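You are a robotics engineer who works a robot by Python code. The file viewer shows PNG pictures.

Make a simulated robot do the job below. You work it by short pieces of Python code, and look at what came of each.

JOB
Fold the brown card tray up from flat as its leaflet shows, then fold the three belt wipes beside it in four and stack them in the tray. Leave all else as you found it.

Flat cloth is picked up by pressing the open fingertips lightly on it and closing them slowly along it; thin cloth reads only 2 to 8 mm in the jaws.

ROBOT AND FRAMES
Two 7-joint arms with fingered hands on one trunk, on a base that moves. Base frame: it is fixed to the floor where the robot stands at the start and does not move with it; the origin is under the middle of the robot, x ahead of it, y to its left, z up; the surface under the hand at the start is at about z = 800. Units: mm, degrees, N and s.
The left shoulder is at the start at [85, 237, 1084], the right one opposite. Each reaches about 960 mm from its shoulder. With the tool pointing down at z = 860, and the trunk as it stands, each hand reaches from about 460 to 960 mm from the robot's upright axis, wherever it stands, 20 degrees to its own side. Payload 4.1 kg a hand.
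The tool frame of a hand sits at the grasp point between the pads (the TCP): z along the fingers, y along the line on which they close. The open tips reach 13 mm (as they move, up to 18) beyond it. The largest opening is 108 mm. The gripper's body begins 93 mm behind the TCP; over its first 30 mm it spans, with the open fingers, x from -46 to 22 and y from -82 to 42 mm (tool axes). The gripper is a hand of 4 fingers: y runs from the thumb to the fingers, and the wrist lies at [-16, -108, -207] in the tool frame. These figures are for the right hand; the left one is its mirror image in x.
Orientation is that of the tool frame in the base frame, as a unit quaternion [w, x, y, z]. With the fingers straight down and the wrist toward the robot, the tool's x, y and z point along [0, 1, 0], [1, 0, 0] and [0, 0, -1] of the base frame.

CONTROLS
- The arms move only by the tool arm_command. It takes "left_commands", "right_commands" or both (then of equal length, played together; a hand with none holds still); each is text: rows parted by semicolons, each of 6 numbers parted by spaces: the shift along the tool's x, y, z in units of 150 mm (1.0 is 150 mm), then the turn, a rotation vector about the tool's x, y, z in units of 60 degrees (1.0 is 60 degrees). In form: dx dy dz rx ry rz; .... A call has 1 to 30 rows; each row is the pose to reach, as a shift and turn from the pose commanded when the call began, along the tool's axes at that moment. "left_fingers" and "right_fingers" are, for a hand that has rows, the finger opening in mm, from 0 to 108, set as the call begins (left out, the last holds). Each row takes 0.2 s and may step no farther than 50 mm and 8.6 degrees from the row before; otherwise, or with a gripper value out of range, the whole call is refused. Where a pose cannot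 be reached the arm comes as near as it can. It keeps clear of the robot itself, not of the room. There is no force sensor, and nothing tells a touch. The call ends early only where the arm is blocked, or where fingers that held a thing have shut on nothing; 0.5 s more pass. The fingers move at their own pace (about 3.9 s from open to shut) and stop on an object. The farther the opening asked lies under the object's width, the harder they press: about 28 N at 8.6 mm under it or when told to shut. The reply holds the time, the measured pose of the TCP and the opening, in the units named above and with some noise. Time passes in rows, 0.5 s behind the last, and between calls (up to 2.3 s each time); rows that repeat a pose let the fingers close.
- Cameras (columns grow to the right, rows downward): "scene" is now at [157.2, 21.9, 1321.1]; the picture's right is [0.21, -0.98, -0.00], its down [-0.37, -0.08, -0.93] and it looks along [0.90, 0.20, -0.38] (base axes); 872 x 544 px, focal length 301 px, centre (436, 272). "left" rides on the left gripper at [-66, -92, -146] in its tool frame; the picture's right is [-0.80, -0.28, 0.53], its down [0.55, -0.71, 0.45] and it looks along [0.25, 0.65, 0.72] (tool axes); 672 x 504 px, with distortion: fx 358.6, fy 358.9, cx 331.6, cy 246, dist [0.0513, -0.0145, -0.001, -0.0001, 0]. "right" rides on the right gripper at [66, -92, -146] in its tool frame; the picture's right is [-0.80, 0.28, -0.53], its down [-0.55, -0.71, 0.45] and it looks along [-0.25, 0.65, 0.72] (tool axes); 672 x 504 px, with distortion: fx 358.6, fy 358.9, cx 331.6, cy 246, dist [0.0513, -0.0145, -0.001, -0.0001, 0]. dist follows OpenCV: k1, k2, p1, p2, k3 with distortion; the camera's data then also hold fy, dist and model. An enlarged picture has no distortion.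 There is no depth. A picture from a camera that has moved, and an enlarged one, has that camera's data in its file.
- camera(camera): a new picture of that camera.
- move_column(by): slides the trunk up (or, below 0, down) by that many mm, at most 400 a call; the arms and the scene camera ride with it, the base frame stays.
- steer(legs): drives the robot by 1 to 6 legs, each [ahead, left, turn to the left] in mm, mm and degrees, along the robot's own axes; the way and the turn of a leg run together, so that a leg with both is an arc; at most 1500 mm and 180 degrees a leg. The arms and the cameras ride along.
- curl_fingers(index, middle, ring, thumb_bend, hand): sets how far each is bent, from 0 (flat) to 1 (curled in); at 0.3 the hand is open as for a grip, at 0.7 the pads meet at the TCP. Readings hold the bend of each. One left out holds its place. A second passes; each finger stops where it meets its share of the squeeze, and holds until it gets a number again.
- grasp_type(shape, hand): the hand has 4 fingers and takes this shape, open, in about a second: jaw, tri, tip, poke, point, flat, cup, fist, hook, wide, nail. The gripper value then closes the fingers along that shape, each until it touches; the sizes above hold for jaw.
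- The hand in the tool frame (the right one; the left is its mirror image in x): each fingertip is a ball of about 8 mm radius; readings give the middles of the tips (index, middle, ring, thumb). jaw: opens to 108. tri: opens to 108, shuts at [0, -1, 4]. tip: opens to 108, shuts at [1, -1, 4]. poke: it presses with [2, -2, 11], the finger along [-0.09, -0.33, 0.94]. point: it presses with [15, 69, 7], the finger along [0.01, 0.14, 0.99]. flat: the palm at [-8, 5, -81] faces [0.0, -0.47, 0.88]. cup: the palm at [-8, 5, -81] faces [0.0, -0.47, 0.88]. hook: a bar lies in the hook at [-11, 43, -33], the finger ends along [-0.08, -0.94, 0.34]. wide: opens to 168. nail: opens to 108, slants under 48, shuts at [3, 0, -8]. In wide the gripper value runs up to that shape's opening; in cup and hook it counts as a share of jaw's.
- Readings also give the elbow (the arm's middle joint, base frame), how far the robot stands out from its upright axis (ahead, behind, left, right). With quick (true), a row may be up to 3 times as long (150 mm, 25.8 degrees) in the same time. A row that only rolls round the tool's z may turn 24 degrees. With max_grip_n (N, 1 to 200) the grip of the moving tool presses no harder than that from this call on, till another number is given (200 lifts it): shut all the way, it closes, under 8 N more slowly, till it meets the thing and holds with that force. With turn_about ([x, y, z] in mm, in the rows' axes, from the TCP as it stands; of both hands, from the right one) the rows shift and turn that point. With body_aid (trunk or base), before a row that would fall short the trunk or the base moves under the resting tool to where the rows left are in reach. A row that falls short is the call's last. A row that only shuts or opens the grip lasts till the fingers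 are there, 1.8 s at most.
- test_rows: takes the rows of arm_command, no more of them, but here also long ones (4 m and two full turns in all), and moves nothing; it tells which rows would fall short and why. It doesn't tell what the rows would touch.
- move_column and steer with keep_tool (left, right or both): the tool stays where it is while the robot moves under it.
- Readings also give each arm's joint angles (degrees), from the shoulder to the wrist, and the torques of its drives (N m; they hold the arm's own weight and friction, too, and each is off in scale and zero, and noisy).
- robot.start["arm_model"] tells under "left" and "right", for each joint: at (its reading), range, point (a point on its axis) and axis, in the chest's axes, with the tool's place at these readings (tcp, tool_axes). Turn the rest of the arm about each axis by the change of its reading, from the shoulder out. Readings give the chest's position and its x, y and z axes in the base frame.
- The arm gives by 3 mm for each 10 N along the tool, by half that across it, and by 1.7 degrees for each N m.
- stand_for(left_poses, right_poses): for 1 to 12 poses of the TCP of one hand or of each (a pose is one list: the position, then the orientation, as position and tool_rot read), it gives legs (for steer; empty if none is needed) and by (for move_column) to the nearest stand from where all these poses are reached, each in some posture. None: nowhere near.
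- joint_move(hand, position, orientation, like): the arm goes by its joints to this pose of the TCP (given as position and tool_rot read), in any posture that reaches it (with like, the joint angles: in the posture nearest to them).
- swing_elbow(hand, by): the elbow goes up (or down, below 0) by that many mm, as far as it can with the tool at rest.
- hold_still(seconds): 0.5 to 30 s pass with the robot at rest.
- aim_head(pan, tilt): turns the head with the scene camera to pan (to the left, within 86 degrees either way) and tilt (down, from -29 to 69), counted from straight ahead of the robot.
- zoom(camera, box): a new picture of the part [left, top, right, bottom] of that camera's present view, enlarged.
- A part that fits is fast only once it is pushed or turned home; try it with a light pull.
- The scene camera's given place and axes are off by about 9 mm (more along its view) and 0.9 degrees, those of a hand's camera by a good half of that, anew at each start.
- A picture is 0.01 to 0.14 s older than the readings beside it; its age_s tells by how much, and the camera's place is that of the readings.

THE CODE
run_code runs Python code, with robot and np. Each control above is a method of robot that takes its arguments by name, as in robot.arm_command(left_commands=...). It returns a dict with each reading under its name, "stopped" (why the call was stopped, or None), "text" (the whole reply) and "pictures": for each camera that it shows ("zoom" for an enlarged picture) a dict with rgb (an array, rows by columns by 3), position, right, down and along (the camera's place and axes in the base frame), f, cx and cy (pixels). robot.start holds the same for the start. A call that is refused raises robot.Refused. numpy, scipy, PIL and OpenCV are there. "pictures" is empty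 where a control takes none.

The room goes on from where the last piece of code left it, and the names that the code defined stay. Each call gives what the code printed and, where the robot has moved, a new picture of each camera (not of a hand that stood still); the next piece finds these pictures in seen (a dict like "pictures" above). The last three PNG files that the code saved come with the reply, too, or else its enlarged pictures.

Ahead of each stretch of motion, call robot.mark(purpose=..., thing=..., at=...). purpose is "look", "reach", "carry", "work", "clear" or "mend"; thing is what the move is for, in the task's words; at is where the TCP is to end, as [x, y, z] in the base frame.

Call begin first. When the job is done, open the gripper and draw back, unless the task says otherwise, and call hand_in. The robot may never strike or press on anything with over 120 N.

Request:
begin()

```text
The code runs in /workdir/runs/start0.
time: 0.0
left_position: [627.3, 263.9, 915.2]
left_tool_rot: [-0.001, 0.707, 0.707, 0.0]
left_finger_gap: 107.6
left_shape: jaw
left_bend: [0.3, 0.3, 0.3, 0.3]
left_fingertips: [[-9.2, 61.5, 3.6], [9.4, 60.7, 4.1], [28.0, 62.3, 0.1], [7.2, -60.0, 2.3]]
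left_joint angles: [43.6, 52.4, -27.0, 125.0, 45.9, -99.4, 55.1]
left_joint torques: [18.28, 10.41, 9.04, 3.59, -1.25, 0.59, 0.05]
left_elbow: [327.0, 500.0, 942.0]
right_position: [554.5, -308.0, 1014.4]
right_tool_rot: [0.0, 0.707, 0.707, 0.0]
right_finger_gap: 107.9
right_shape: jaw
right_bend: [0.3, 0.3, 0.3, 0.3]
right_fingertips: [[9.9, 61.5, 3.7], [-10.2, 61.8, 4.3], [-28.1, 62.4, -0.9], [-7.4, -61.5, 1.7]]
right_joint angles: [54.3, 77.2, -21.5, 114.0, -106.2, 91.3, -136.8]
right_joint torques: [15.29, 10.93, 10.12, -0.72, 0.08, -0.51, 0.26]
right_elbow: [268.0, -576.0, 1094.0]
trunk travel left (down, up): [-585.0, 355.0]
robot x, y, heading: [1.0, -0.6, 0.0]
stands out: [710.0, 290.0, 580.0, 660.0]
chest position: [4.1, -0.4, 1077.9]
chest axes: [[1.0, 0.0, -0.0038], [0.0, 1.0, 0.0004], [0.0038, -0.0004, 1.0]]
head pan, tilt: [12.3, 22.1]
at 0 s; pictures: scene, right, left
```

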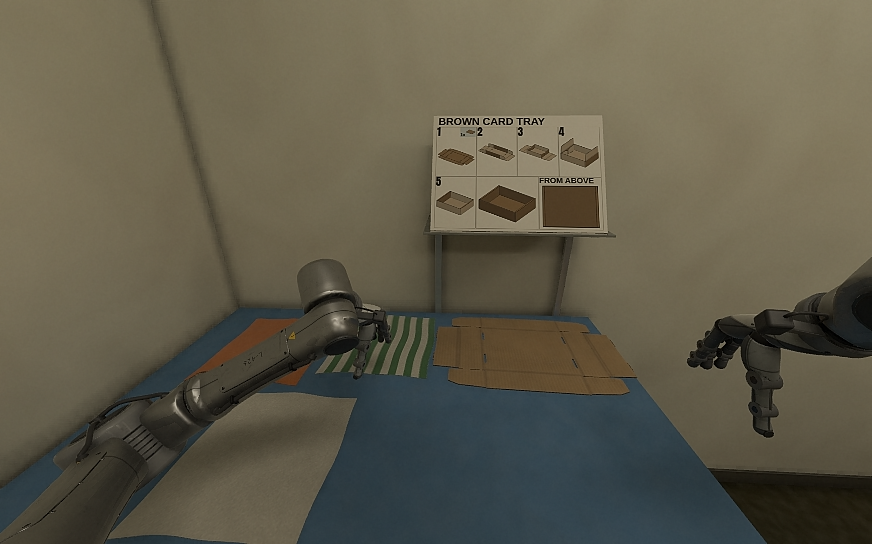

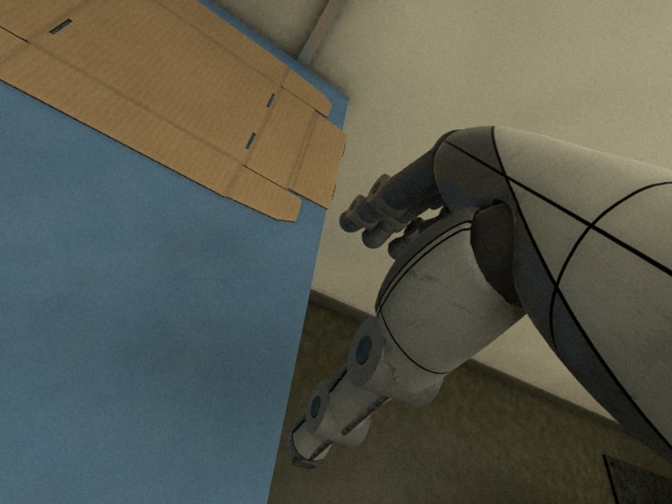

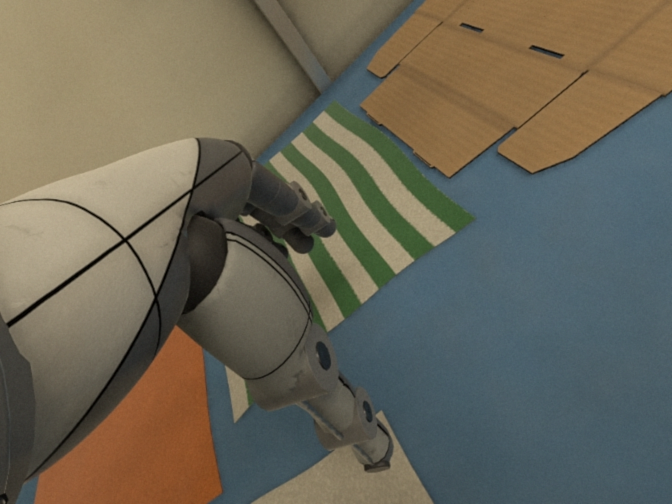

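```python
from PIL import Image
import json
print(robot.start.keys())
print(json.dumps(robot.start["arm_model"], default=str))
def save(p,name):
    Image.fromarray(p['rgb']).save(name)
r=robot.zoom(camera="scene", box=[425,110,615,235]); save(r['pictures']['zoom'],'z1.png')
print(r['text'])
r=robot.zoom(camera="scene", box=[432,124,522,180]); save(r['pictures']['zoom'],'z2.png')
r=robot.zoom(camera="scene", box=[515,124,605,180]); save(r['pictures']['zoom'],'z3.png')
```

```text
dict_keys(['stopped', 'text', 'time', 'left_position', 'left_tool_rot', 'left_finger_gap', 'left_shape', 'left_bend', 'left_fingertips', 'left_joint angles', 'left_joint torques', 'left_elbow', 'right_position', 'right_tool_rot', 'right_finger_gap', 'right_shape', 'right_bend', 'right_fingertips', 'right_joint angles', 'right_joint torques', 'right_elbow', 'trunk travel left (down, up)', 'robot x, y, heading', 'stands out', 'chest position', 'chest axes', 'head pan, tilt', 'pictures', 'arm_model'])
{"left": {"at": [43.62, 52.38, -26.98, 125.03, 45.92, -99.4, 55.08], "range": [[-66.0, 170.0], [-23.0, 147.0], [-147.0, 147.0], [2.0, 144.0], [-164.0, 164.0], [-115.0, 115.0], [-172.0, 172.0]], "point": [[65.9, 166.1, 0.5], [80.9, 237.9, 6.3], [145.8, 321.2, -38.9], [323.3, 500.4, -134.8], [389.9, 425.0, -89.7], [511.1, 280.6, 48.6], [544.4, 280.7, 4.8]], "axis": [[0.0011, -0.9554, -0.2952], [0.7215, -0.2036, 0.6619], [-0.5653, -0.7252, 0.3931], [0.0291, -0.4937, -0.8691], [-0.3506, 0.8092, -0.4714], [-0.6522, -0.5722, -0.4972], [-0.6058, -0.0008, 0.7956]], "slides": [false, false, false, false, false, false, false], "tcp": [620.4, 264.6, -157.9], "tool_axes": [[-0.0004, 1.0, 0.0008], [1.0, 0.0004, 0.005], [0.005, 0.0008, -1.0]]}, "right": {"at": [54.3, 77.18, -21.46, 113.96, -106.16, 91.29, -136.78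], "range": [[-66.0, 170.0], [-23.0, 147.0], [-147.0, 147.0], [2.0, 144.0], [-164.0, 164.0], [-115.0, 115.0], [-172.0, 172.0]], "point": [[65.9, -165.3, 0.6], [83.5, -236.2, 9.4], [130.2, -341.1, 6.9], [264.2, -575.1, 16.9], [345.8, -524.7, 71.2], [437.1, -323.4, 147.4], [470.5, -323.4, 103.7]], "axis": [[-0.0011, -0.9552, 0.2959], [-0.5806, -0.2403, -0.7779], [0.4062, -0.9136, -0.021], [-0.4443, -0.2175, 0.8691], [0.5648, 0.6851, 0.4601], [-0.5444, 0.7283, -0.4162], [0.6073, 0.0, -0.7944]], "slides": [false, false, false, false, false, false, false], "tcp": [546.8, -307.2, -58.8], "tool_axes": [[-0.0004, 1.0, -0.0004], [1.0, 0.0004, 0.0069], [0.0069, -0.0004, -1.0]]}}
4.35 times; it has an f, cx and cy of its own
at 0 s; pictures: z1.png, z2.png, z3.png
```

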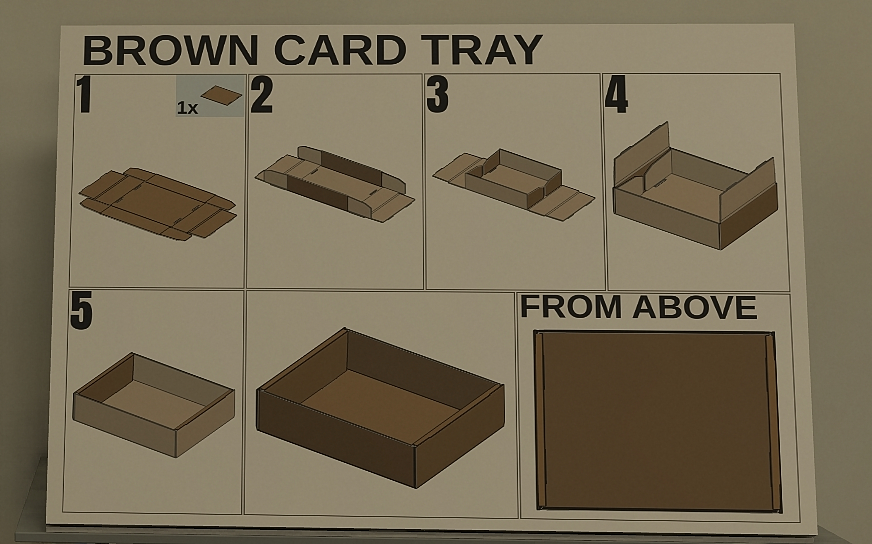

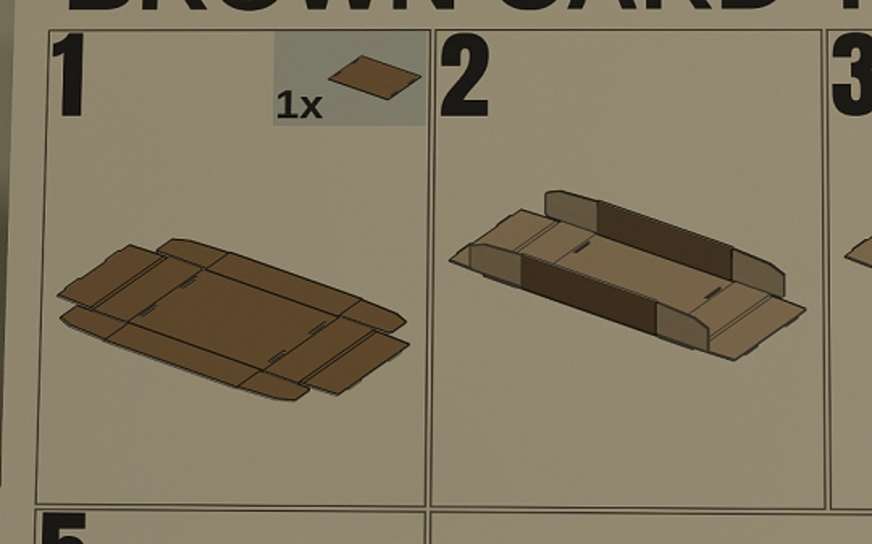

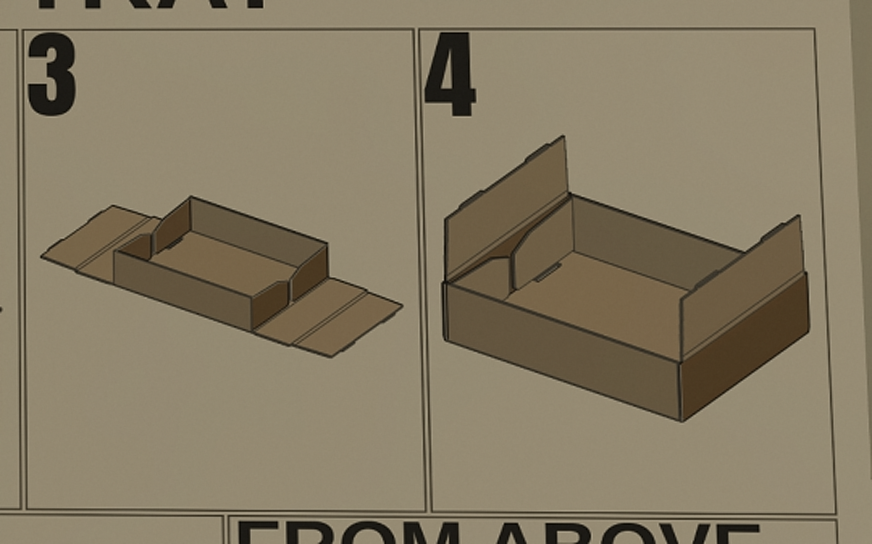

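```python
Z={}
r=robot.zoom(camera="scene", box=[425,290,645,410]); save(r['pictures']['zoom'],'z1.png'); Z['a']=r['pictures']['zoom']
r=robot.zoom(camera="scene", box=[90,290,450,544]); save(r['pictures']['zoom'],'z2.png'); Z['b']=r['pictures']['zoom']
r=robot.zoom(camera="right", box=[0,0,360,260]); save(r['pictures']['zoom'],'z3.png'); Z['c']=r['pictures']['zoom']
for k,p in list(Z.items())+list(robot.start['pictures'].items()):
    print(k,{kk:(v if kk!='rgb' else v.shape) for kk,v in p.items()})
```

```text
a {'position': array([ 157.2,   21.9, 1321.1]), 'right': array([ 0.2137, -0.9769, -0.0012]), 'down': array([-0.371 , -0.0801, -0.9252]), 'along': array([ 0.9037,  0.1982, -0.3795]), 'f': 1194.2, 'cx': 43.6, 'cy': -37.2, 'age_s': 0.037, 'rgb': (544, 872, 3)}
b {'position': array([ 157.2,   21.9, 1321.1]), 'right': array([ 0.2137, -0.9769, -0.0012]), 'down': array([-0.371 , -0.0801, -0.9252]), 'along': array([ 0.9037,  0.1982, -0.3795]), 'f': 645.3, 'cx': 791.5, 'cy': -38.6, 'age_s': 0.037, 'rgb': (544, 872, 3)}
c {'position': array([ 462.7, -242.9, 1161.6]), 'right': array([ 0.2857, -0.7976,  0.5314]), 'down': array([-0.7044, -0.5507, -0.4478]), 'along': array([ 0.6497, -0.2464, -0.7192]), 'f': 689.2, 'cx': 617.3, 'cy': 470.2, 'age_s': 0.022, 'rgb': (506, 672, 3)}
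scene {'position': array([ 157.2,   21.9, 1321.1]), 'right': array([ 0.2137, -0.9769, -0.0012]), 'down': array([-0.371 , -0.0801, -0.9252]), 'along': array([ 0.9037,  0.1982, -0.3795]), 'f': 301.3, 'cx': 436.0, 'cy': 272.0, 'age_s': 0.037, 'rgb': (544, 872, 3)}
right {'position': array([ 462.7, -242.9, 1161.6]), 'right': array([ 0.2857, -0.7976,  0.5314]), 'down': array([-0.7044, -0.5507, -0.4478]), 'along': array([ 0.6497, -0.2464, -0.7192]), 'f': 358.6, 'cx': 331.6, 'cy': 246.0, 'fy': 358.9, 'dist': array([ 0.0513, -0.0145, -0.001 , -0.0001,  0.    ]), 'model': 'radial', 'age_s': 0.022, 'rgb': (504, 672, 3)}
left {'position': array([ 535.5,  198.5, 1059.8]), 'right': array([-0.2824, -0.7975, -0.5331]), 'down': array([-0.7082,  0.5482, -0.4449]), 'along': array([ 0.6471,  0.2519, -0.7196]), 'f': 358.6, 'cx': 331.6, 'cy': 246.0, 'fy': 358.9, 'dist': array([ 0.0513, -0.0145, -0.001 , -0.0001,  0.    ]), 'model': 'radial', 'age_s': 0.031, 'rgb': (504, 672, 3)}
at 0 s; pictures: z1.png, z2.png, z3.png
```

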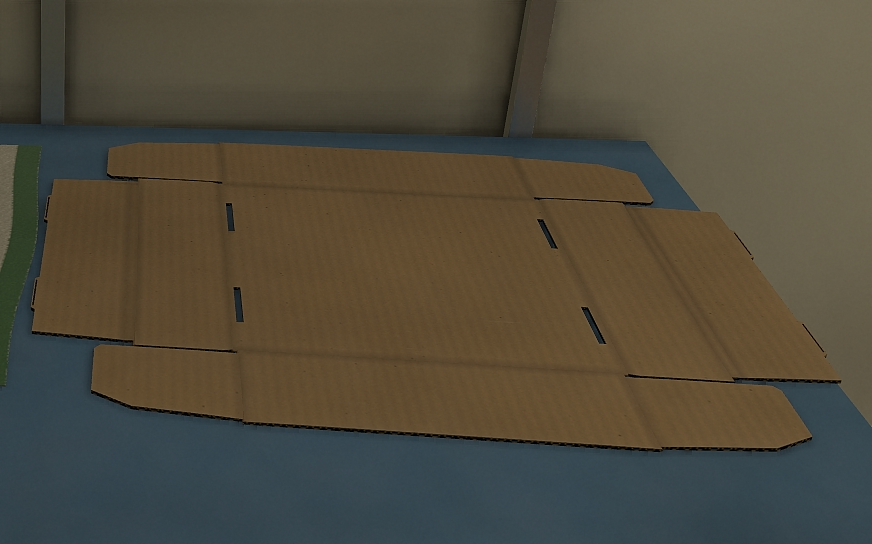

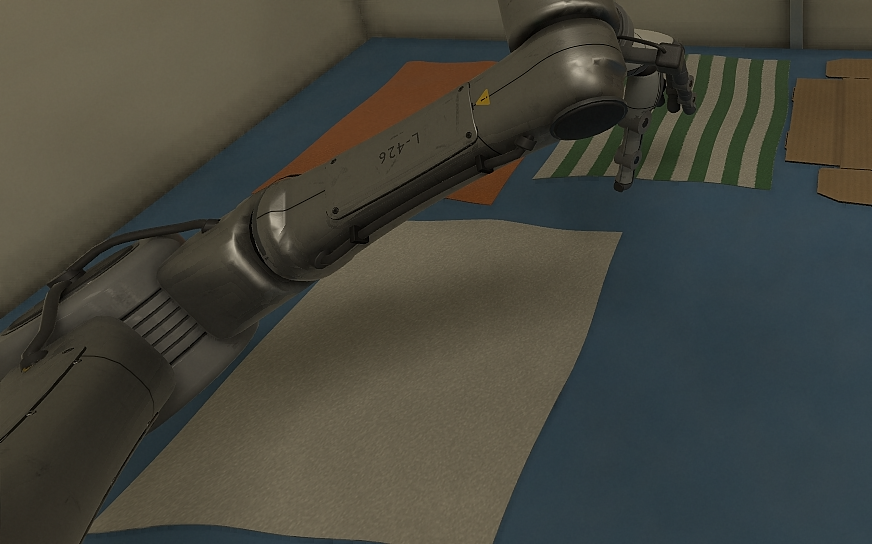

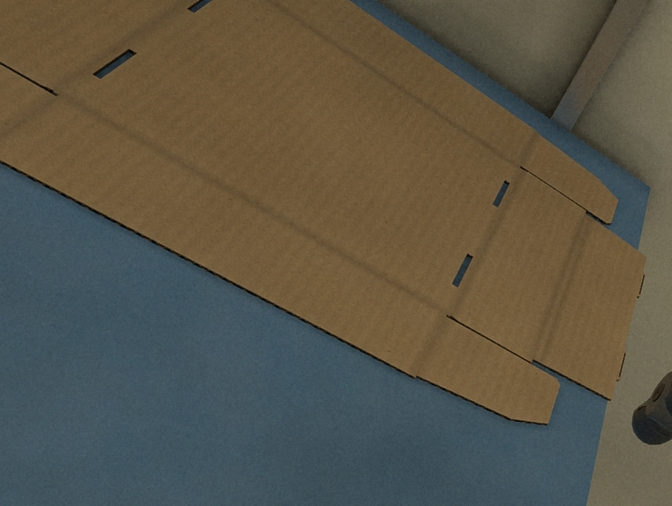

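```python
import cv2
from scipy.spatial.transform import Rotation as Rot
def ray(p,u,v):
    if 'dist' in p:
        K=np.array([[p['f'],0,p['cx']],[0,p.get('fy',p['f']),p['cy']],[0,0,1]])
        xy=cv2.undistortPoints(np.array([[[u,v]]],float),K,np.array(p['dist'],float))[0,0]
    else:
        xy=[(u-p['cx'])/p['f'],(v-p['cy'])/p['f']]
    d=xy[0]*np.array(p['right'])+xy[1]*np.array(p['down'])+np.array(p['along'])
    return np.array(p['position'],float),d/np.linalg.norm(d)
def onz(p,u,v,z=800):
    o,d=ray(p,u,v); return o+d*(z-o[2])/d[2]
def proj(p,P):
    P=np.atleast_2d(np.array(P,float))-np.array(p['position'])
    x=P@np.array(p['right']);y=P@np.array(p['down']);z=P@np.array(p['along'])
    z=np.where(z<1,np.nan,z)
    x=x/z;y=y/z
    if 'dist' in p:
        k1,k2,p1,p2,k3=p['dist'];r2=x*x+y*y
        r2c=np.where(r2>2.2,np.nan,r2)
        rad=1+k1*r2c+k2*r2c**2+k3*r2c**3
        x,y=x*rad+2*p1*x*y+p2*(r2+2*x*x), y*rad+p1*(r2+2*y*y)+2*p2*x*y
    return np.stack([x*p['f']+p['cx'],y*p.get('fy',p['f'])+p['cy']],-1)
def tri(obs):
    A=np.zeros((3,3));b=np.zeros(3)
    rs=[ray(*o) for o in obs]
    for o,d in rs:
        M=np.eye(3)-np.outer(d,d);A+=M;b+=M@o
    X=np.linalg.solve(A,b)
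    return X,[round(float(np.linalg.norm(np.cross(X-o,d))),1) for o,d in rs]
def topview(p,xr,yr,z=800,s=1.5,grid=50,gain=1.5):
    xs=np.arange(xr[1],xr[0],-1/s);ys=np.arange(yr[1],yr[0],-1/s)
    X,Y=np.meshgrid(xs,ys,indexing='ij')
    uv=proj(p,np.stack([X.ravel(),Y.ravel(),np.full(X.size,z)],-1))
    uv=np.nan_to_num(uv,nan=-10).reshape(X.shape+(2,)).astype(np.float32)
    im=cv2.remap(p['rgb'],uv[...,0],uv[...,1],cv2.INTER_CUBIC)
    im=np.clip(im.astype(float)*gain,0,255).astype(np.uint8)
    if grid:
        ov=im.copy()
        for x in range(int(np.ceil(xr[0]/grid)*grid),int(xr[1]),grid):
            r_=int(round((xr[1]-x)*s)); cv2.line(ov,(0,r_),(im.shape[1],r_),(255,255,255),1)
        for y in range(int(np.ceil(yr[0]/grid)*grid),int(yr[1]),grid):
            c_=int(round((yr[1]-y)*s)); cv2.line(ov,(c_,0),(c_,im.shape[0]),(255,255,255),1)
        im=cv2.addWeighted(ov,0.25,im,0.75,0)
        for x in range(int(np.ceil(xr[0]/grid)*grid),int(xr[1]),grid):
            cv2.putText(im,str(x),(2,int((xr[1]-x)*s)-2),0,0.4,(255,255,0),1)
        for y in range(int(np.ceil(yr[0]/grid)*grid),int(yr[1]),grid):
            cv2.putText(im,str(y),(int((yr[1]-y)*s)+2,12),0,0.4,(255,255,0),1)
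    return im
def sv(im,n): Image.fromarray(im).save(n)
S0=robot.start['pictures']
sv(topview(Z['a'],(620,1050),(-330,260),803,1.6),'t1.png')
sv(topview(S0['scene'],(200,1100),(-400,900),800,0.8),'t2.png')
sv(topview(S0['right'],(620,1050),(-330,260),803,1.6),'t3.png')
# triangulate slots
print(tri([(Z['a'],594,325),(Z['c'],463,270)]))
print(tri([(Z['a'],547,234),(Z['c'],501,194)]))
print(tri([(Z['a'],238,304),(Z['c'],114,64),(S0['left'],546,51)]))
print(tri([(Z['a'],230,217),(S0['left'],471,28)]))
print(tri([(Z['a'],840,381),(Z['c'],610,400)]))
print(tri([(Z['a'],32,332),(S0['left'],450,177)]))
print(tri([(Z['a'],647,141),(Z['c'],650,187)]))
```

```text
(array([ 863.98556599, -196.56444269,  799.04893732]), [2.3, 2.3])
(array([ 959.95362653, -181.83690935,  803.80899847]), [3.0, 3.0])
(array([819.47864915,  34.65842157, 805.14153319]), [2.9, 3.6, 6.4])
(array([922.57607225,  47.70348378, 800.59014774]), [5.1, 5.1])
(array([ 857.30267095, -344.11360307,  785.61282736]), [2.3, 2.3])
(array([747.00890711, 161.80675257, 817.3475575 ]), [4.4, 4.4])
(array([1104.47796507, -281.96975003,  812.95078484]), [4.5, 4.5])
at 0 s; pictures: t1.png, t2.png, t3.png
```

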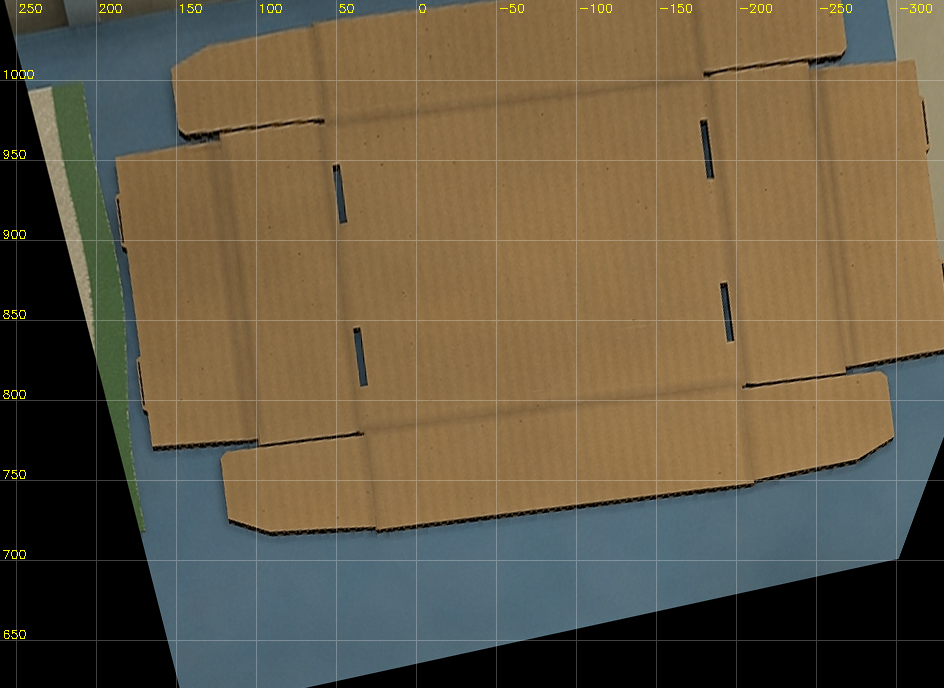

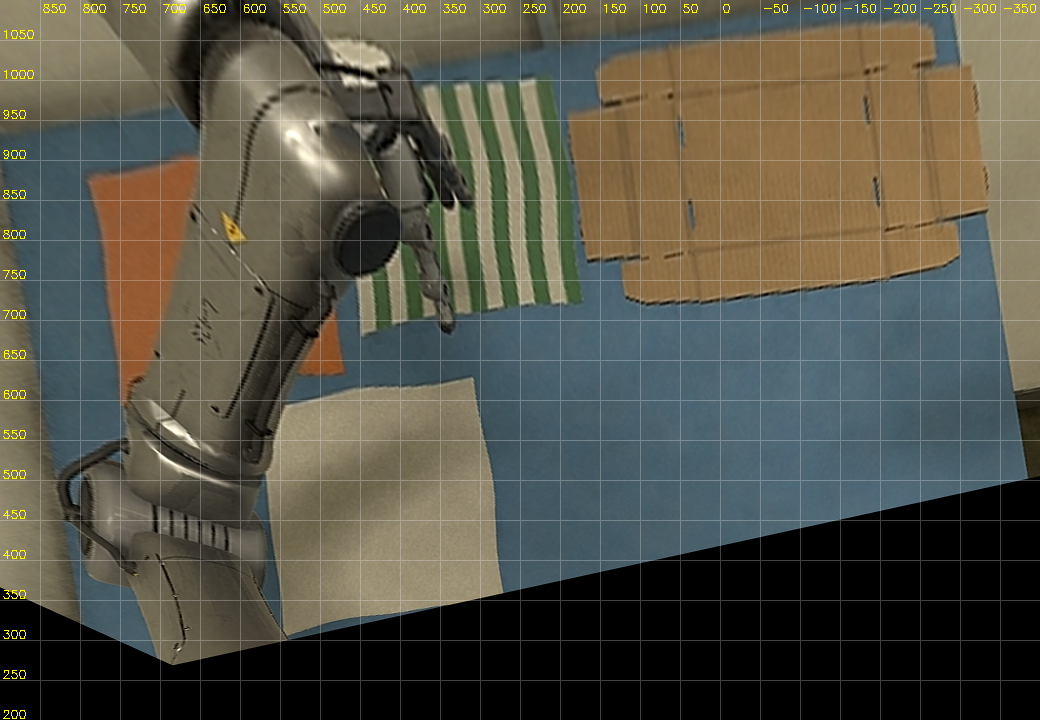

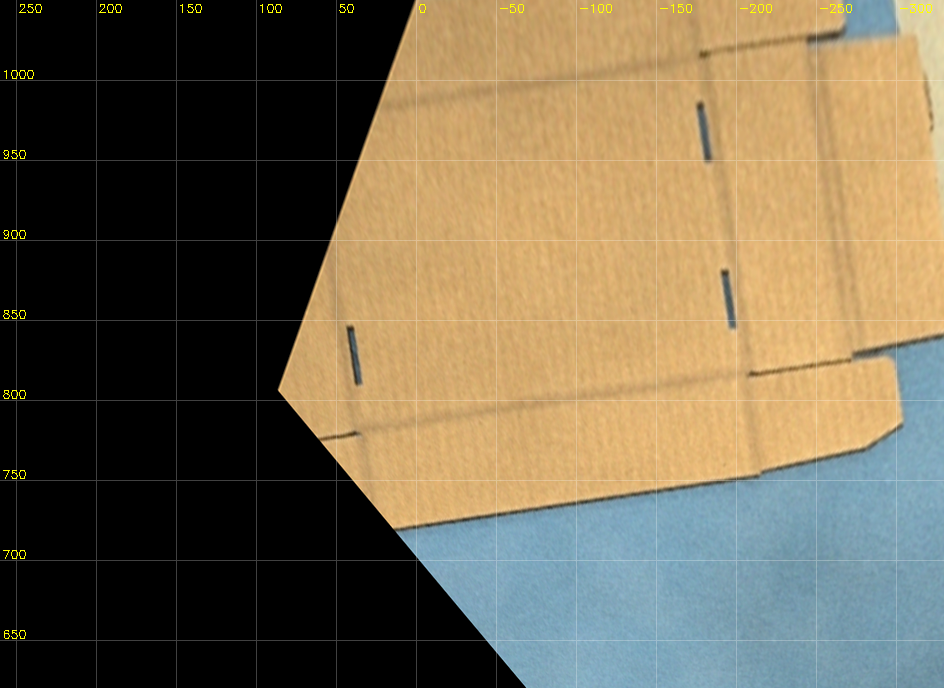

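```python
robot.mark(purpose="look", thing="table and card tray", at=[627,264,915])
r=robot.aim_head(pan=5,tilt=50)
print(r['text'])
p=r['pictures']['scene']
sv(topview(p,(150,1150),(-500,950),800,0.75),'t2.png')
```

```text
time: 1.3
left_position: [627.2, 264.4, 915.4]
left_tool_rot: [-0.002, 0.707, 0.707, -0.001]
left_finger_gap: 107.6
left_shape: jaw
left_bend: [0.3, 0.3, 0.3, 0.3]
left_fingertips: [[-9.2, 61.5, 3.6], [9.4, 60.7, 4.1], [28.0, 62.3, 0.1], [7.2, -60.0, 2.3]]
left_joint angles: [43.6, 52.4, -26.9, 125.0, 46.0, -99.4, 55.0]
left_joint torques: [17.77, 9.97, 9.16, 3.35, -1.34, 0.56, 0.12]
left_elbow: [327.0, 500.0, 942.0]
right_position: [554.6, -308.0, 1014.5]
right_tool_rot: [-0.001, 0.707, 0.707, -0.001]
right_finger_gap: 107.9
right_shape: jaw
right_bend: [0.3, 0.3, 0.3, 0.3]
right_fingertips: [[9.9, 61.5, 3.7], [-10.2, 61.8, 4.3], [-28.1, 62.4, -0.9], [-7.4, -61.5, 1.7]]
right_joint angles: [54.3, 77.2, -21.5, 113.9, -106.1, 91.3, -136.8]
right_joint torques: [14.33, 11.21, 10.03, -0.52, 0.05, -0.54, 0.2]
right_elbow: [269.0, -575.0, 1094.0]
trunk travel left (down, up): [-585.0, 355.0]
robot x, y, heading: [1.0, -0.6, 0.0]
stands out: [710.0, 290.0, 580.0, 660.0]
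chest position: [4.1, -0.4, 1077.9]
chest axes: [[1.0, 0.0, -0.0038], [0.0, 1.0, 0.0004], [0.0038, -0.0004, 1.0]]
head pan, tilt: [5.0, 49.9]
Traceback (most recent call last):
  File "code4", line 5, in <module>
    p=r['pictures']['scene']
      ~~~~~~~~~~~~~^^^^^^^^^
KeyError: 'scene'
at 1 s; pictures: scene
```

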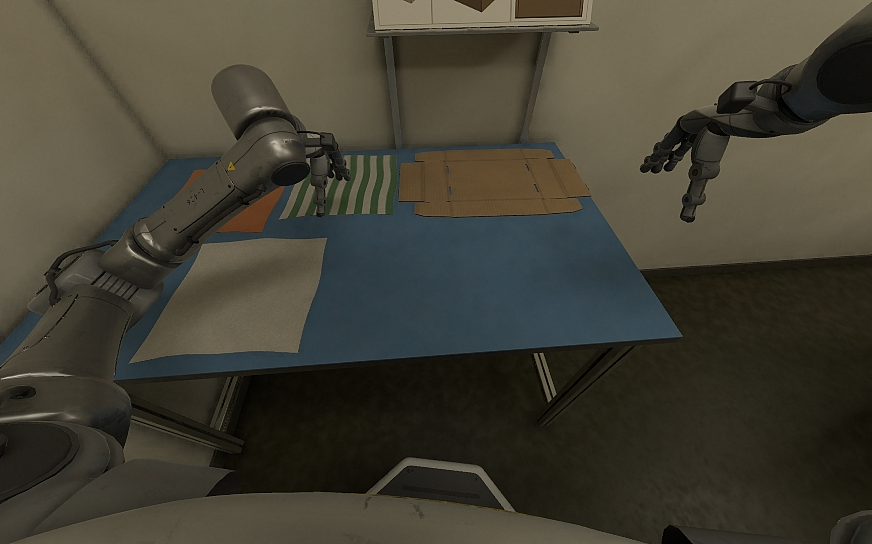

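```python
p=seen['scene']; S1=p
print({kk:(v if kk!='rgb' else v.shape) for kk,v in p.items()})
sv(topview(p,(150,1150),(-500,950),800,0.75),'t2.png')
for uv in [(682,337),(115,378),(555,143),(170,158),(410,459),(478,464)]: print(uv,onz(p,*uv).round())
r=robot.zoom(camera="scene", box=[385,130,600,240]); save(r['pictures']['zoom'],'z1.png'); Z['d']=r['pictures']['zoom']
sv(topview(Z['d'],(680,1100),(-360,230),803,1.7),'t1.png')
```

```text
{'position': array([ 139.8,    6.9, 1274.2]), 'right': array([ 8.630e-02, -9.963e-01, -7.000e-04]), 'down': array([-0.7647, -0.0658, -0.641 ]), 'along': array([ 0.6386,  0.0559, -0.7675]), 'f': 301.3, 'cx': 436.0, 'cy': 272.0, 'age_s': 0.029, 'rgb': (544, 872, 3)}
(682, 337) [ 424. -397.  800.]
(115, 378) [272. 530. 800.]
(555, 143) [1101. -291.  800.]
(170, 158) [910. 875. 800.]
(410, 459) [204.  48. 800.]
(478, 464) [206. -43. 800.]
at 1 s; pictures: t2.png, z1.png, t1.png
```

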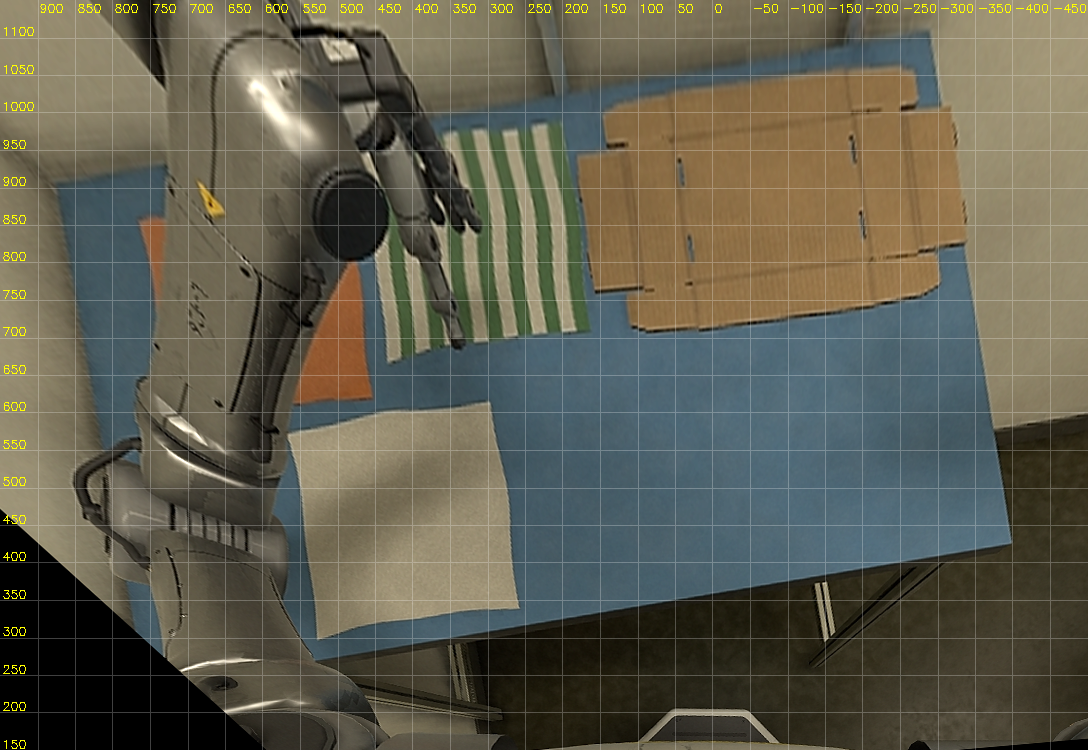

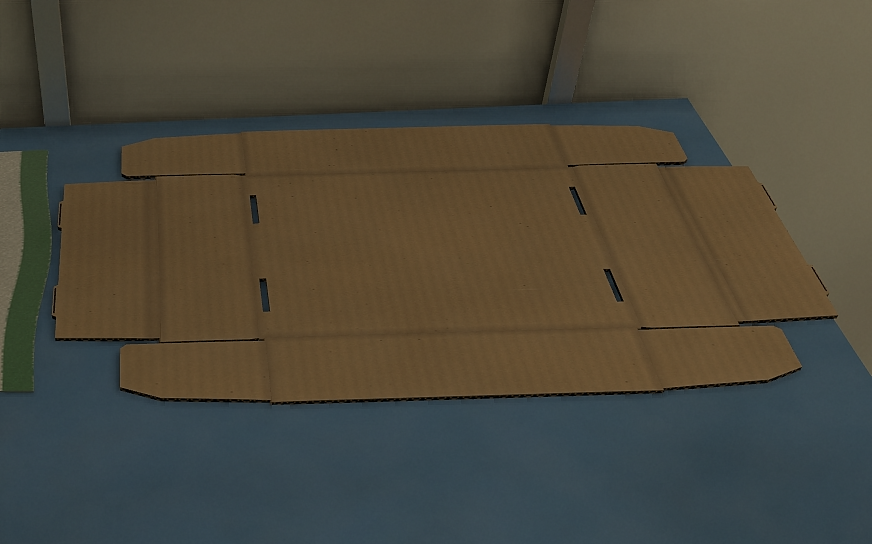

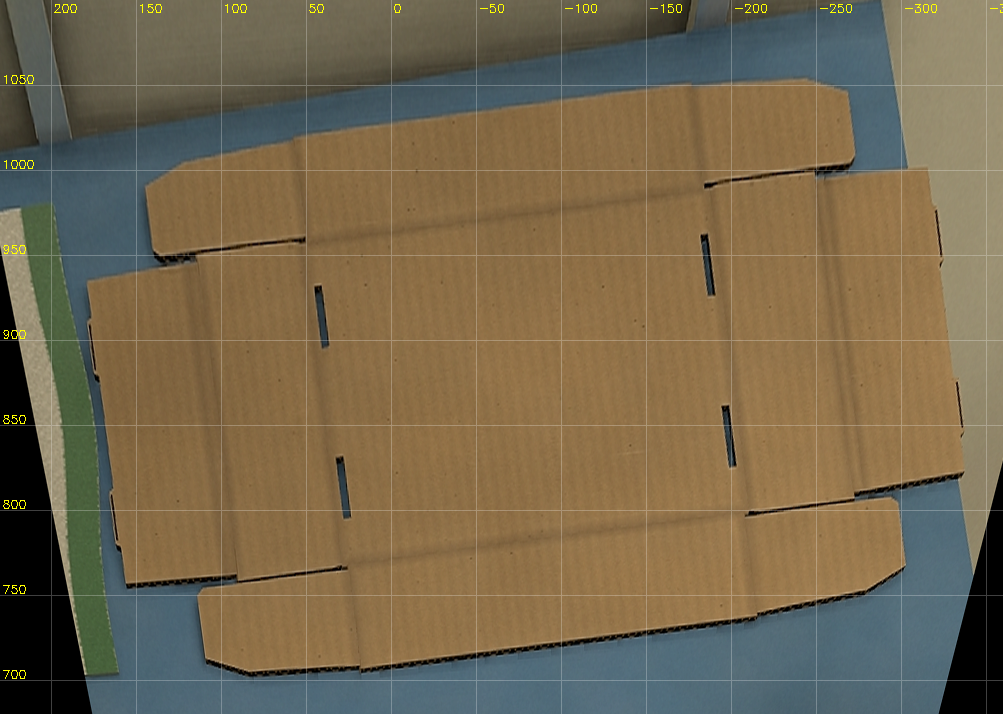

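```python
r=robot.zoom(camera="scene", box=[620,70,800,235]); a=r['pictures']['zoom']; Z['rh']=a
sv(np.clip(a['rgb']*1.8,0,255).astype(np.uint8),'z1.png')
r=robot.zoom(camera="right", box=[260,370,400,480]); a=r['pictures']['zoom']['rgb']
r=robot.zoom(camera="right", box=[320,160,460,270]); b=r['pictures']['zoom']['rgb']
sv(np.clip(np.hstack([a,b])*1.8,0,255).astype(np.uint8),'z2.png')
r=robot.zoom(camera="left", box=[345,10,605,205]); Z['l']=r['pictures']['zoom']; save(Z['l'],'z3.png')
```

```text
at 1 s; pictures: z1.png, z2.png, z3.png
```

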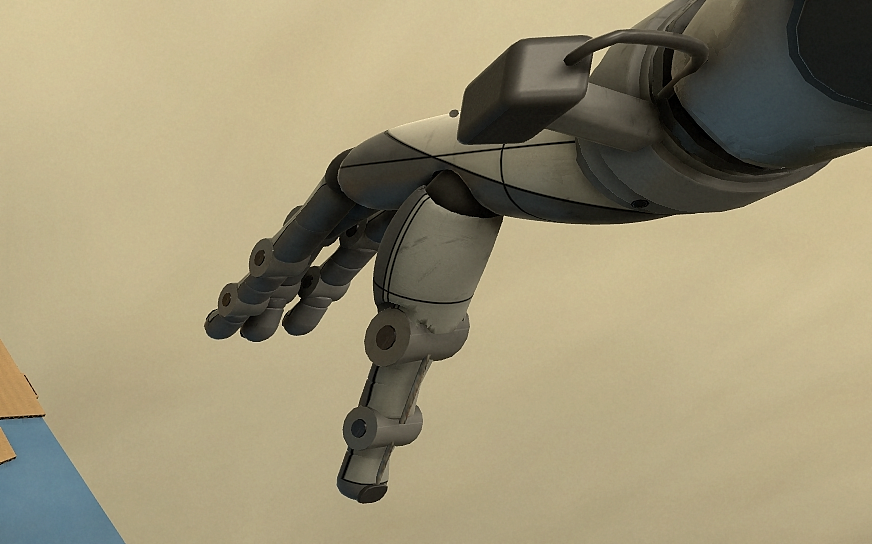

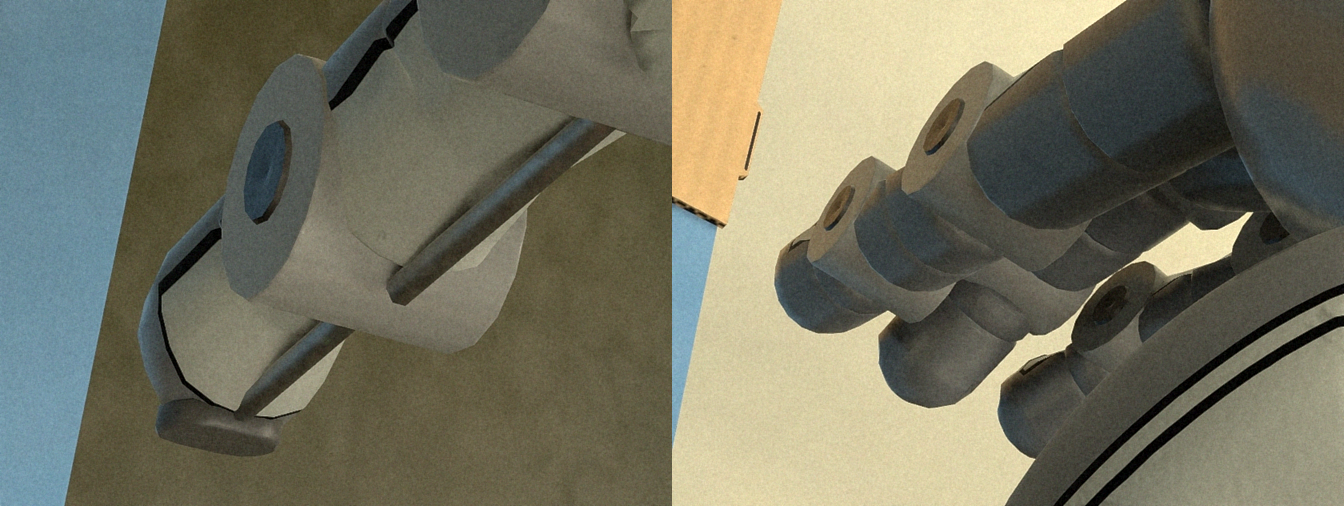

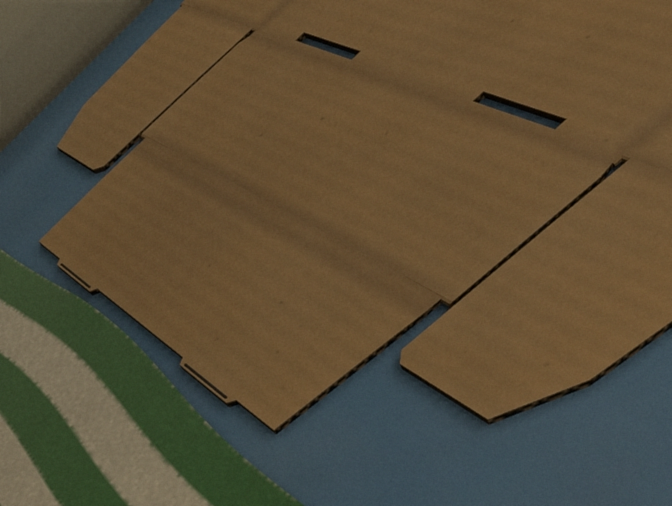

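```python
from scipy.optimize import least_squares
def q2R(q): return Rot.from_quat([q[1],q[2],q[3],q[0]]).as_matrix()
def R2q(R):
    q=Rot.from_matrix(R).as_quat(); return [float(q[3]),float(q[0]),float(q[1]),float(q[2])]
def tipsw(st,h): return np.array(st[h+'_position'])+np.array(st[h+'_fingertips'])@q2R(st[h+'_tool_rot']).T
def zoom(cam,box): 
    p=robot.zoom(camera=cam,box=[int(b) for b in box])['pictures']['zoom']; p['cam']=cam; return p
st0=robot.start
ims=[]
for k,(cam,h,box) in enumerate([('right','right',[250,385,370,475]),('right','right',[320,175,440,265]),('left','left',[310,390,430,480]),('left','left',[250,175,370,265])]):
    p=zoom(cam,box); Z['f%d'%k]=p
    im=np.clip(p['rgb']*1.8,0,255).astype(np.uint8).copy()
    for P in tipsw(st0,h):
        uv=proj(p,P)[0]; d=(P-p['position'])@p['along']
        if np.all(np.abs(uv)<3000): cv2.circle(im,(int(uv[0]),int(uv[1])),int(8*p['f']/d),(255,0,0),1); print(k,uv.round())
    ims.append(im)
sv(np.vstack([np.hstack(ims[:2]),np.hstack(ims[2:])]),'z1.png')
ims=[]
for k,(h,box) in enumerate([('right',[625,135,770,226]),('left',[255,135,400,226])]):
    p=zoom('scene',box); Z['g%d'%k]=p
    im=np.clip(p['rgb']*1.8,0,255).astype(np.uint8).copy()
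    for P in tipsw(st0,h):
        uv=proj(p,P)[0]; d=(P-p['position'])@p['along']
        cv2.circle(im,(int(uv[0]),int(uv[1])),int(8*p['f']/d),(255,0,0),1); print(k,uv.round())
    ims.append(im)
sv(np.vstack(ims),'z2.png')
```

```text
0 [ 526. -863.]
0 [ 665. -762.]
0 [ 817. -699.]
0 [278. 422.]
1 [134. 307.]
1 [273. 408.]
1 [424. 471.]
1 [-113. 1587.]
2 [  41. -911.]
2 [ -87. -810.]
2 [-239. -745.]
2 [287. 354.]
3 [377. 287.]
3 [250. 388.]
3 [ 99. 452.]
3 [ 621. 1543.]
0 [143. 174.]
0 [218. 179.]
0 [298. 163.]
0 [425. 460.]
1 [526. 248.]
1 [475. 248.]
1 [422. 233.]
1 [364. 460.]
at 1 s; pictures: z1.png, z2.png
```

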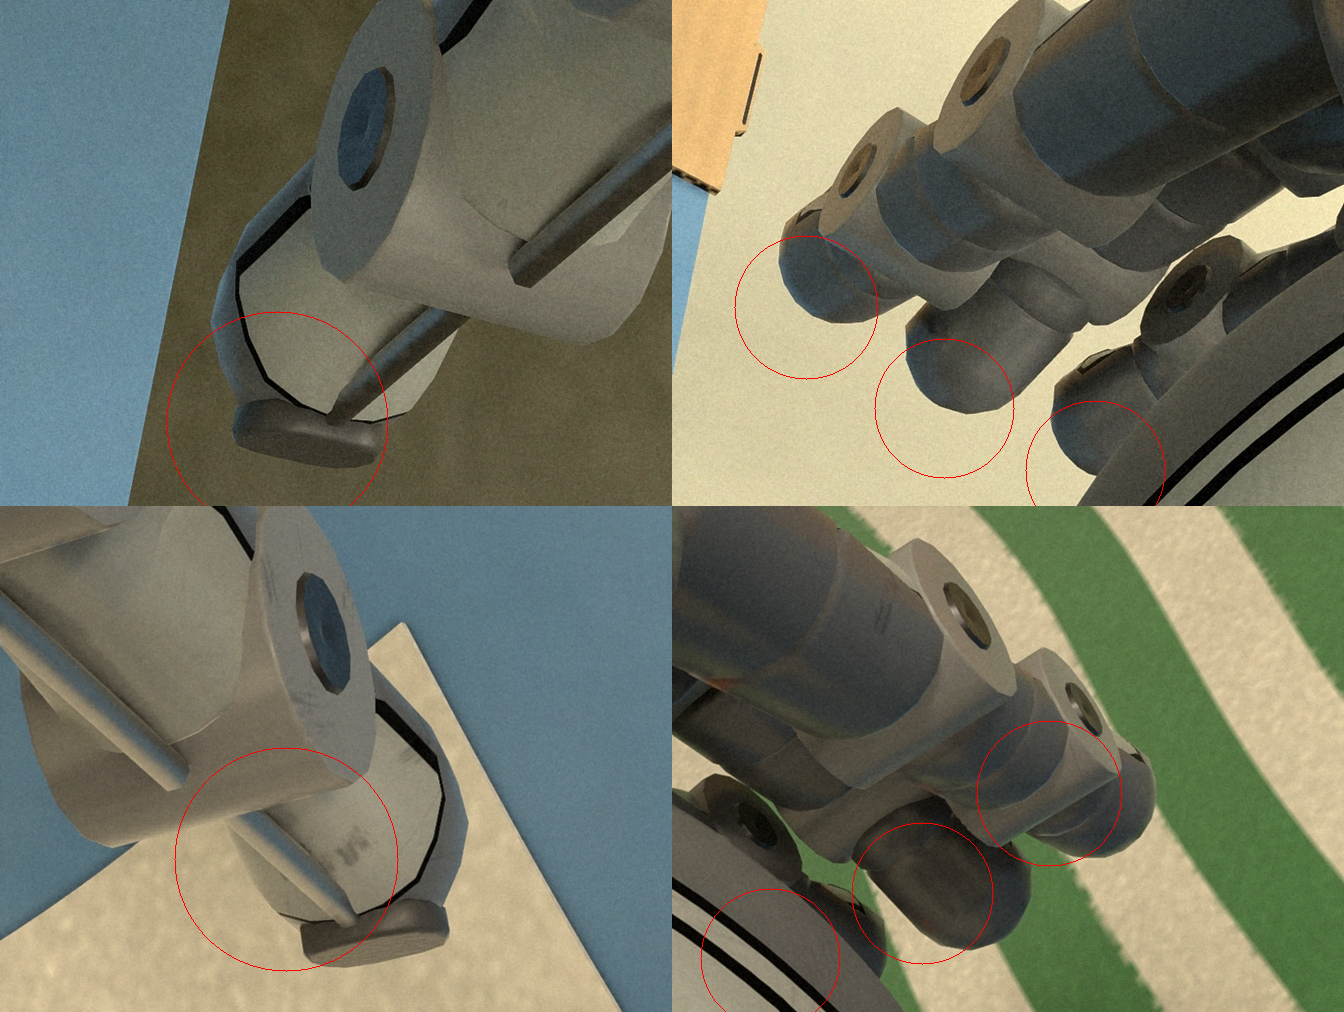

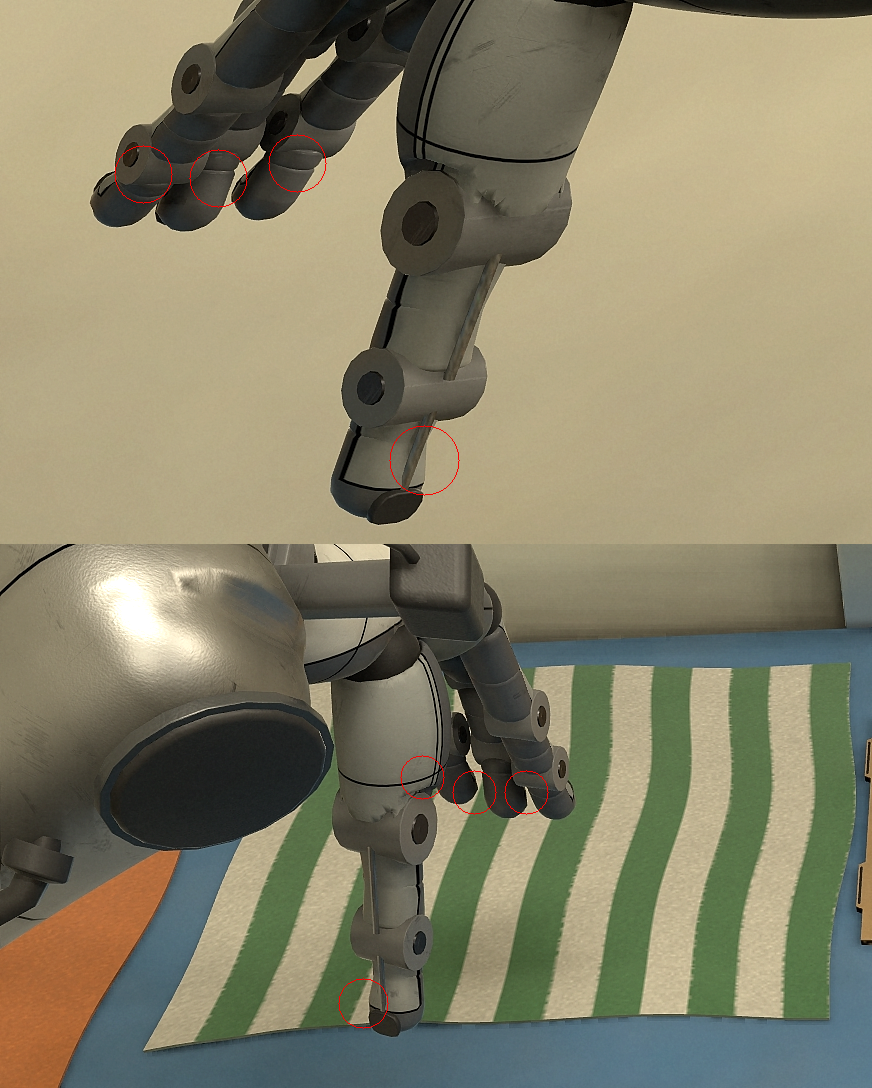

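```python
for k in 'abd': Z[k]['cam']='scene'
Z['c']['cam']='right'; Z['l']['cam']='left'
CAL={'scene':np.zeros(6),'left':np.zeros(6),'right':np.zeros(6)}
def fix(p,cam=None,cal=None):
    cam=cam or p['cam']; c=(cal or CAL)[cam]
    R=np.array([p['right'],p['down'],p['along']],float).T
    q=dict(p); q['cam']=cam
    q['position']=np.array(p['position'])+R@c[:3]
    R2=R@Rot.from_rotvec(np.radians(c[3:])).as_matrix()
    q['right'],q['down'],q['along']=R2.T
    return q
KN=[]  # known 3D points
TR=tipsw(st0,'right');TL=tipsw(st0,'left')
KN+= [(Z['f0'],TR[3],(320,318),12),(Z['f1'],TR[0],(168,262),6),(Z['f1'],TR[1],(295,352),6),(Z['f1'],TR[2],(440,416),6)]
KN+= [(Z['f2'],TL[3],(358,319),12),(Z['f3'],TL[0],(426,291),6),(Z['f3'],TL[1],(300,382),6),(Z['f3'],TL[2],(156,436),6)]
KN+= [(Z['g0'],TR[0],(118,200),4),(Z['g0'],TR[1],(186,204),4),(Z['g0'],TR[2],(262,192),4),(Z['g0'],TR[3],(366,484),4)]
KN+= [(Z['g1'],TL[0],(555,255),3),(Z['g1'],TL[1],(505,253),3),(Z['g1'],TL[2],(458,239),3),(Z['g1'],TL[3],(396,464),3)]
FE={ # name: (dz above table, obs)
'sNL':(3,[('a',238.5,304.5),('d',264.5,295),('c',114.5,63.5),('l',520,110)]),
'sFL':(3,[('a',230,217),('d',254,209),('l',328.5,46)]),
'sNR':(3,[('a',594,325.5),('d',613.5,285),('c',463,270.5)]),
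'sFR':(3,[('a',547.5,234),('d',577.5,200.5),('c',501,194)]),
'iNL':(3,[('a',32,331),('d',55,338),('l',276,429)]),
'iFL':(3,[('a',53,180),('d',65,184),('l',40,241)]),
'iNR':(3,[('a',840,380),('d',838,316),('c',611,399)]),
'iFR':(3,[('a',717,212),('d',750,167),('c',646,257)]),
'eNL':(3,[('a',91,390),('d',120,388),('l',489,419)]),
'eNR':(3,[('a',812,437),('d',801,368),('c',548,423)]),
'tFR':(0,[('a',647,141),('d',688,98),('c',650,187)]),
}
def bundle():
    names=list(FE)
    x0=np.concatenate([CAL['scene'],CAL['left'],CAL['right'],[800]]+[onz(Z[FE[n][1][0][0]],*FE[n][1][0][1:])[:2] for n in names])
    def res(x):
        cal={'scene':x[:6],'left':x[6:12],'right':x[12:18]}
        r=[x[:3]/7,x[3:6]/0.7,x[6:9]/4,x[9:12]/0.4,x[12:15]/4,x[15:18]/0.4,[(x[18]-800)/10]]
        for p,P,uv,s in KN: r.append((proj(fix(p,None,cal),P)[0]-uv)/s)
        for i,n in enumerate(names):
            P=[x[19+2*i],x[20+2*i],x[18]+FE[n][0]]
            for k,u,v in FE[n][1]: r.append((proj(fix(Z[k],None,cal),P)[0]-(u,v))/1.2)
        return np.concatenate(r)
    s=least_squares(res,x0)
    cov=np.linalg.inv(s.jac.T@s.jac); x=s.x
    CAL.update({'scene':x[:6],'left':x[6:12],'right':x[12:18]})
    print('cost',s.cost,len(s.fun),'zt',x[18],np.sqrt(cov[18,18]))
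    print({k:v.round(2) for k,v in CAL.items()}); print(np.sqrt(np.diag(cov))[:18].round(2))
    return x[18],{n:x[19+2*i:21+2*i].round(1) for i,n in enumerate(names)},s
ZT,PT,s=bundle(); print(PT); print(s.fun[19:].round(1))
sv(topview(fix(Z['d']),(680,1100),(-360,230),ZT+3,1.7),'t1.png')
```

```text
cost 22.86798842877991 119 zt 797.3705739514478 1.511221934803828
{'scene': array([  5.52,  -1.14, -18.85,  -0.25,  -0.67,  -0.52]), 'left': array([-5.5 ,  1.53, -4.5 ,  0.27,  0.04, -0.14]), 'right': array([-3.47,  3.28, -2.73, -0.67,  0.14,  0.14])}
[1.44 1.38 0.52 0.12 0.11 0.04 0.99 0.86 1.32 0.19 0.23 0.17 0.8  0.8
 1.26 0.16 0.17 0.13]
{'sNL': array([820. ,  33.3]), 'sFL': array([922.8,  47.9]), 'sNR': array([ 853.3, -199.9]), 'sFR': array([ 955.9, -185.3]), 'iNL': array([760.9, 164.4]), 'iFL': array([942.3, 190.6]), 'iNR': array([ 833.5, -341.7]), 'iFR': array([1015.6, -317.4]), 'eNL': array([716.3, 115.8]), 'eNR': array([ 776.5, -307.2]), 'tFR': array([1123.1, -289.5])}
[ 0.6  0.6 -1.4 -1.2  0.1  0.5  0.8  0.1 -0.4 -0.7  0.1 -1.   0.2  0.3
 -0.7  1.8 -0.8 -0.1  0.5  0.1  0.9 -0.6  1.6 -0.2 -0.2  0.4 -0.1  0.9
 -1.3  0.7  0.3 -0.8 -0.4 -0.2  0.2  0.3  0.3  0.1  0.   0.2 -0.3 -0.3
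  0.4  0.4 -0.1 -0.  -0.4 -0.4  0.4  0.5  0.1 -0.  -0.3 -0.3  0.4  0.6
  0.1 -0.2 -0.5 -0.   0.4  0.4 -0.1 -0.2  0.2 -0.7 -0.5  0.8  0.1 -0.3
  0.6 -0.  -0.4 -0.3 -0.4 -0.1  0.4  0.3 -0.6 -0.1  0.3 -0.1 -0.5 -0.2
 -0.1 -0.4  0.3 -0.  -0.2 -0.2  0.5 -0.3 -0.4  0.4 -0.8 -0.3  0.6  0.3
  0.1  0.3]
at 1 s; pictures: t1.png
```

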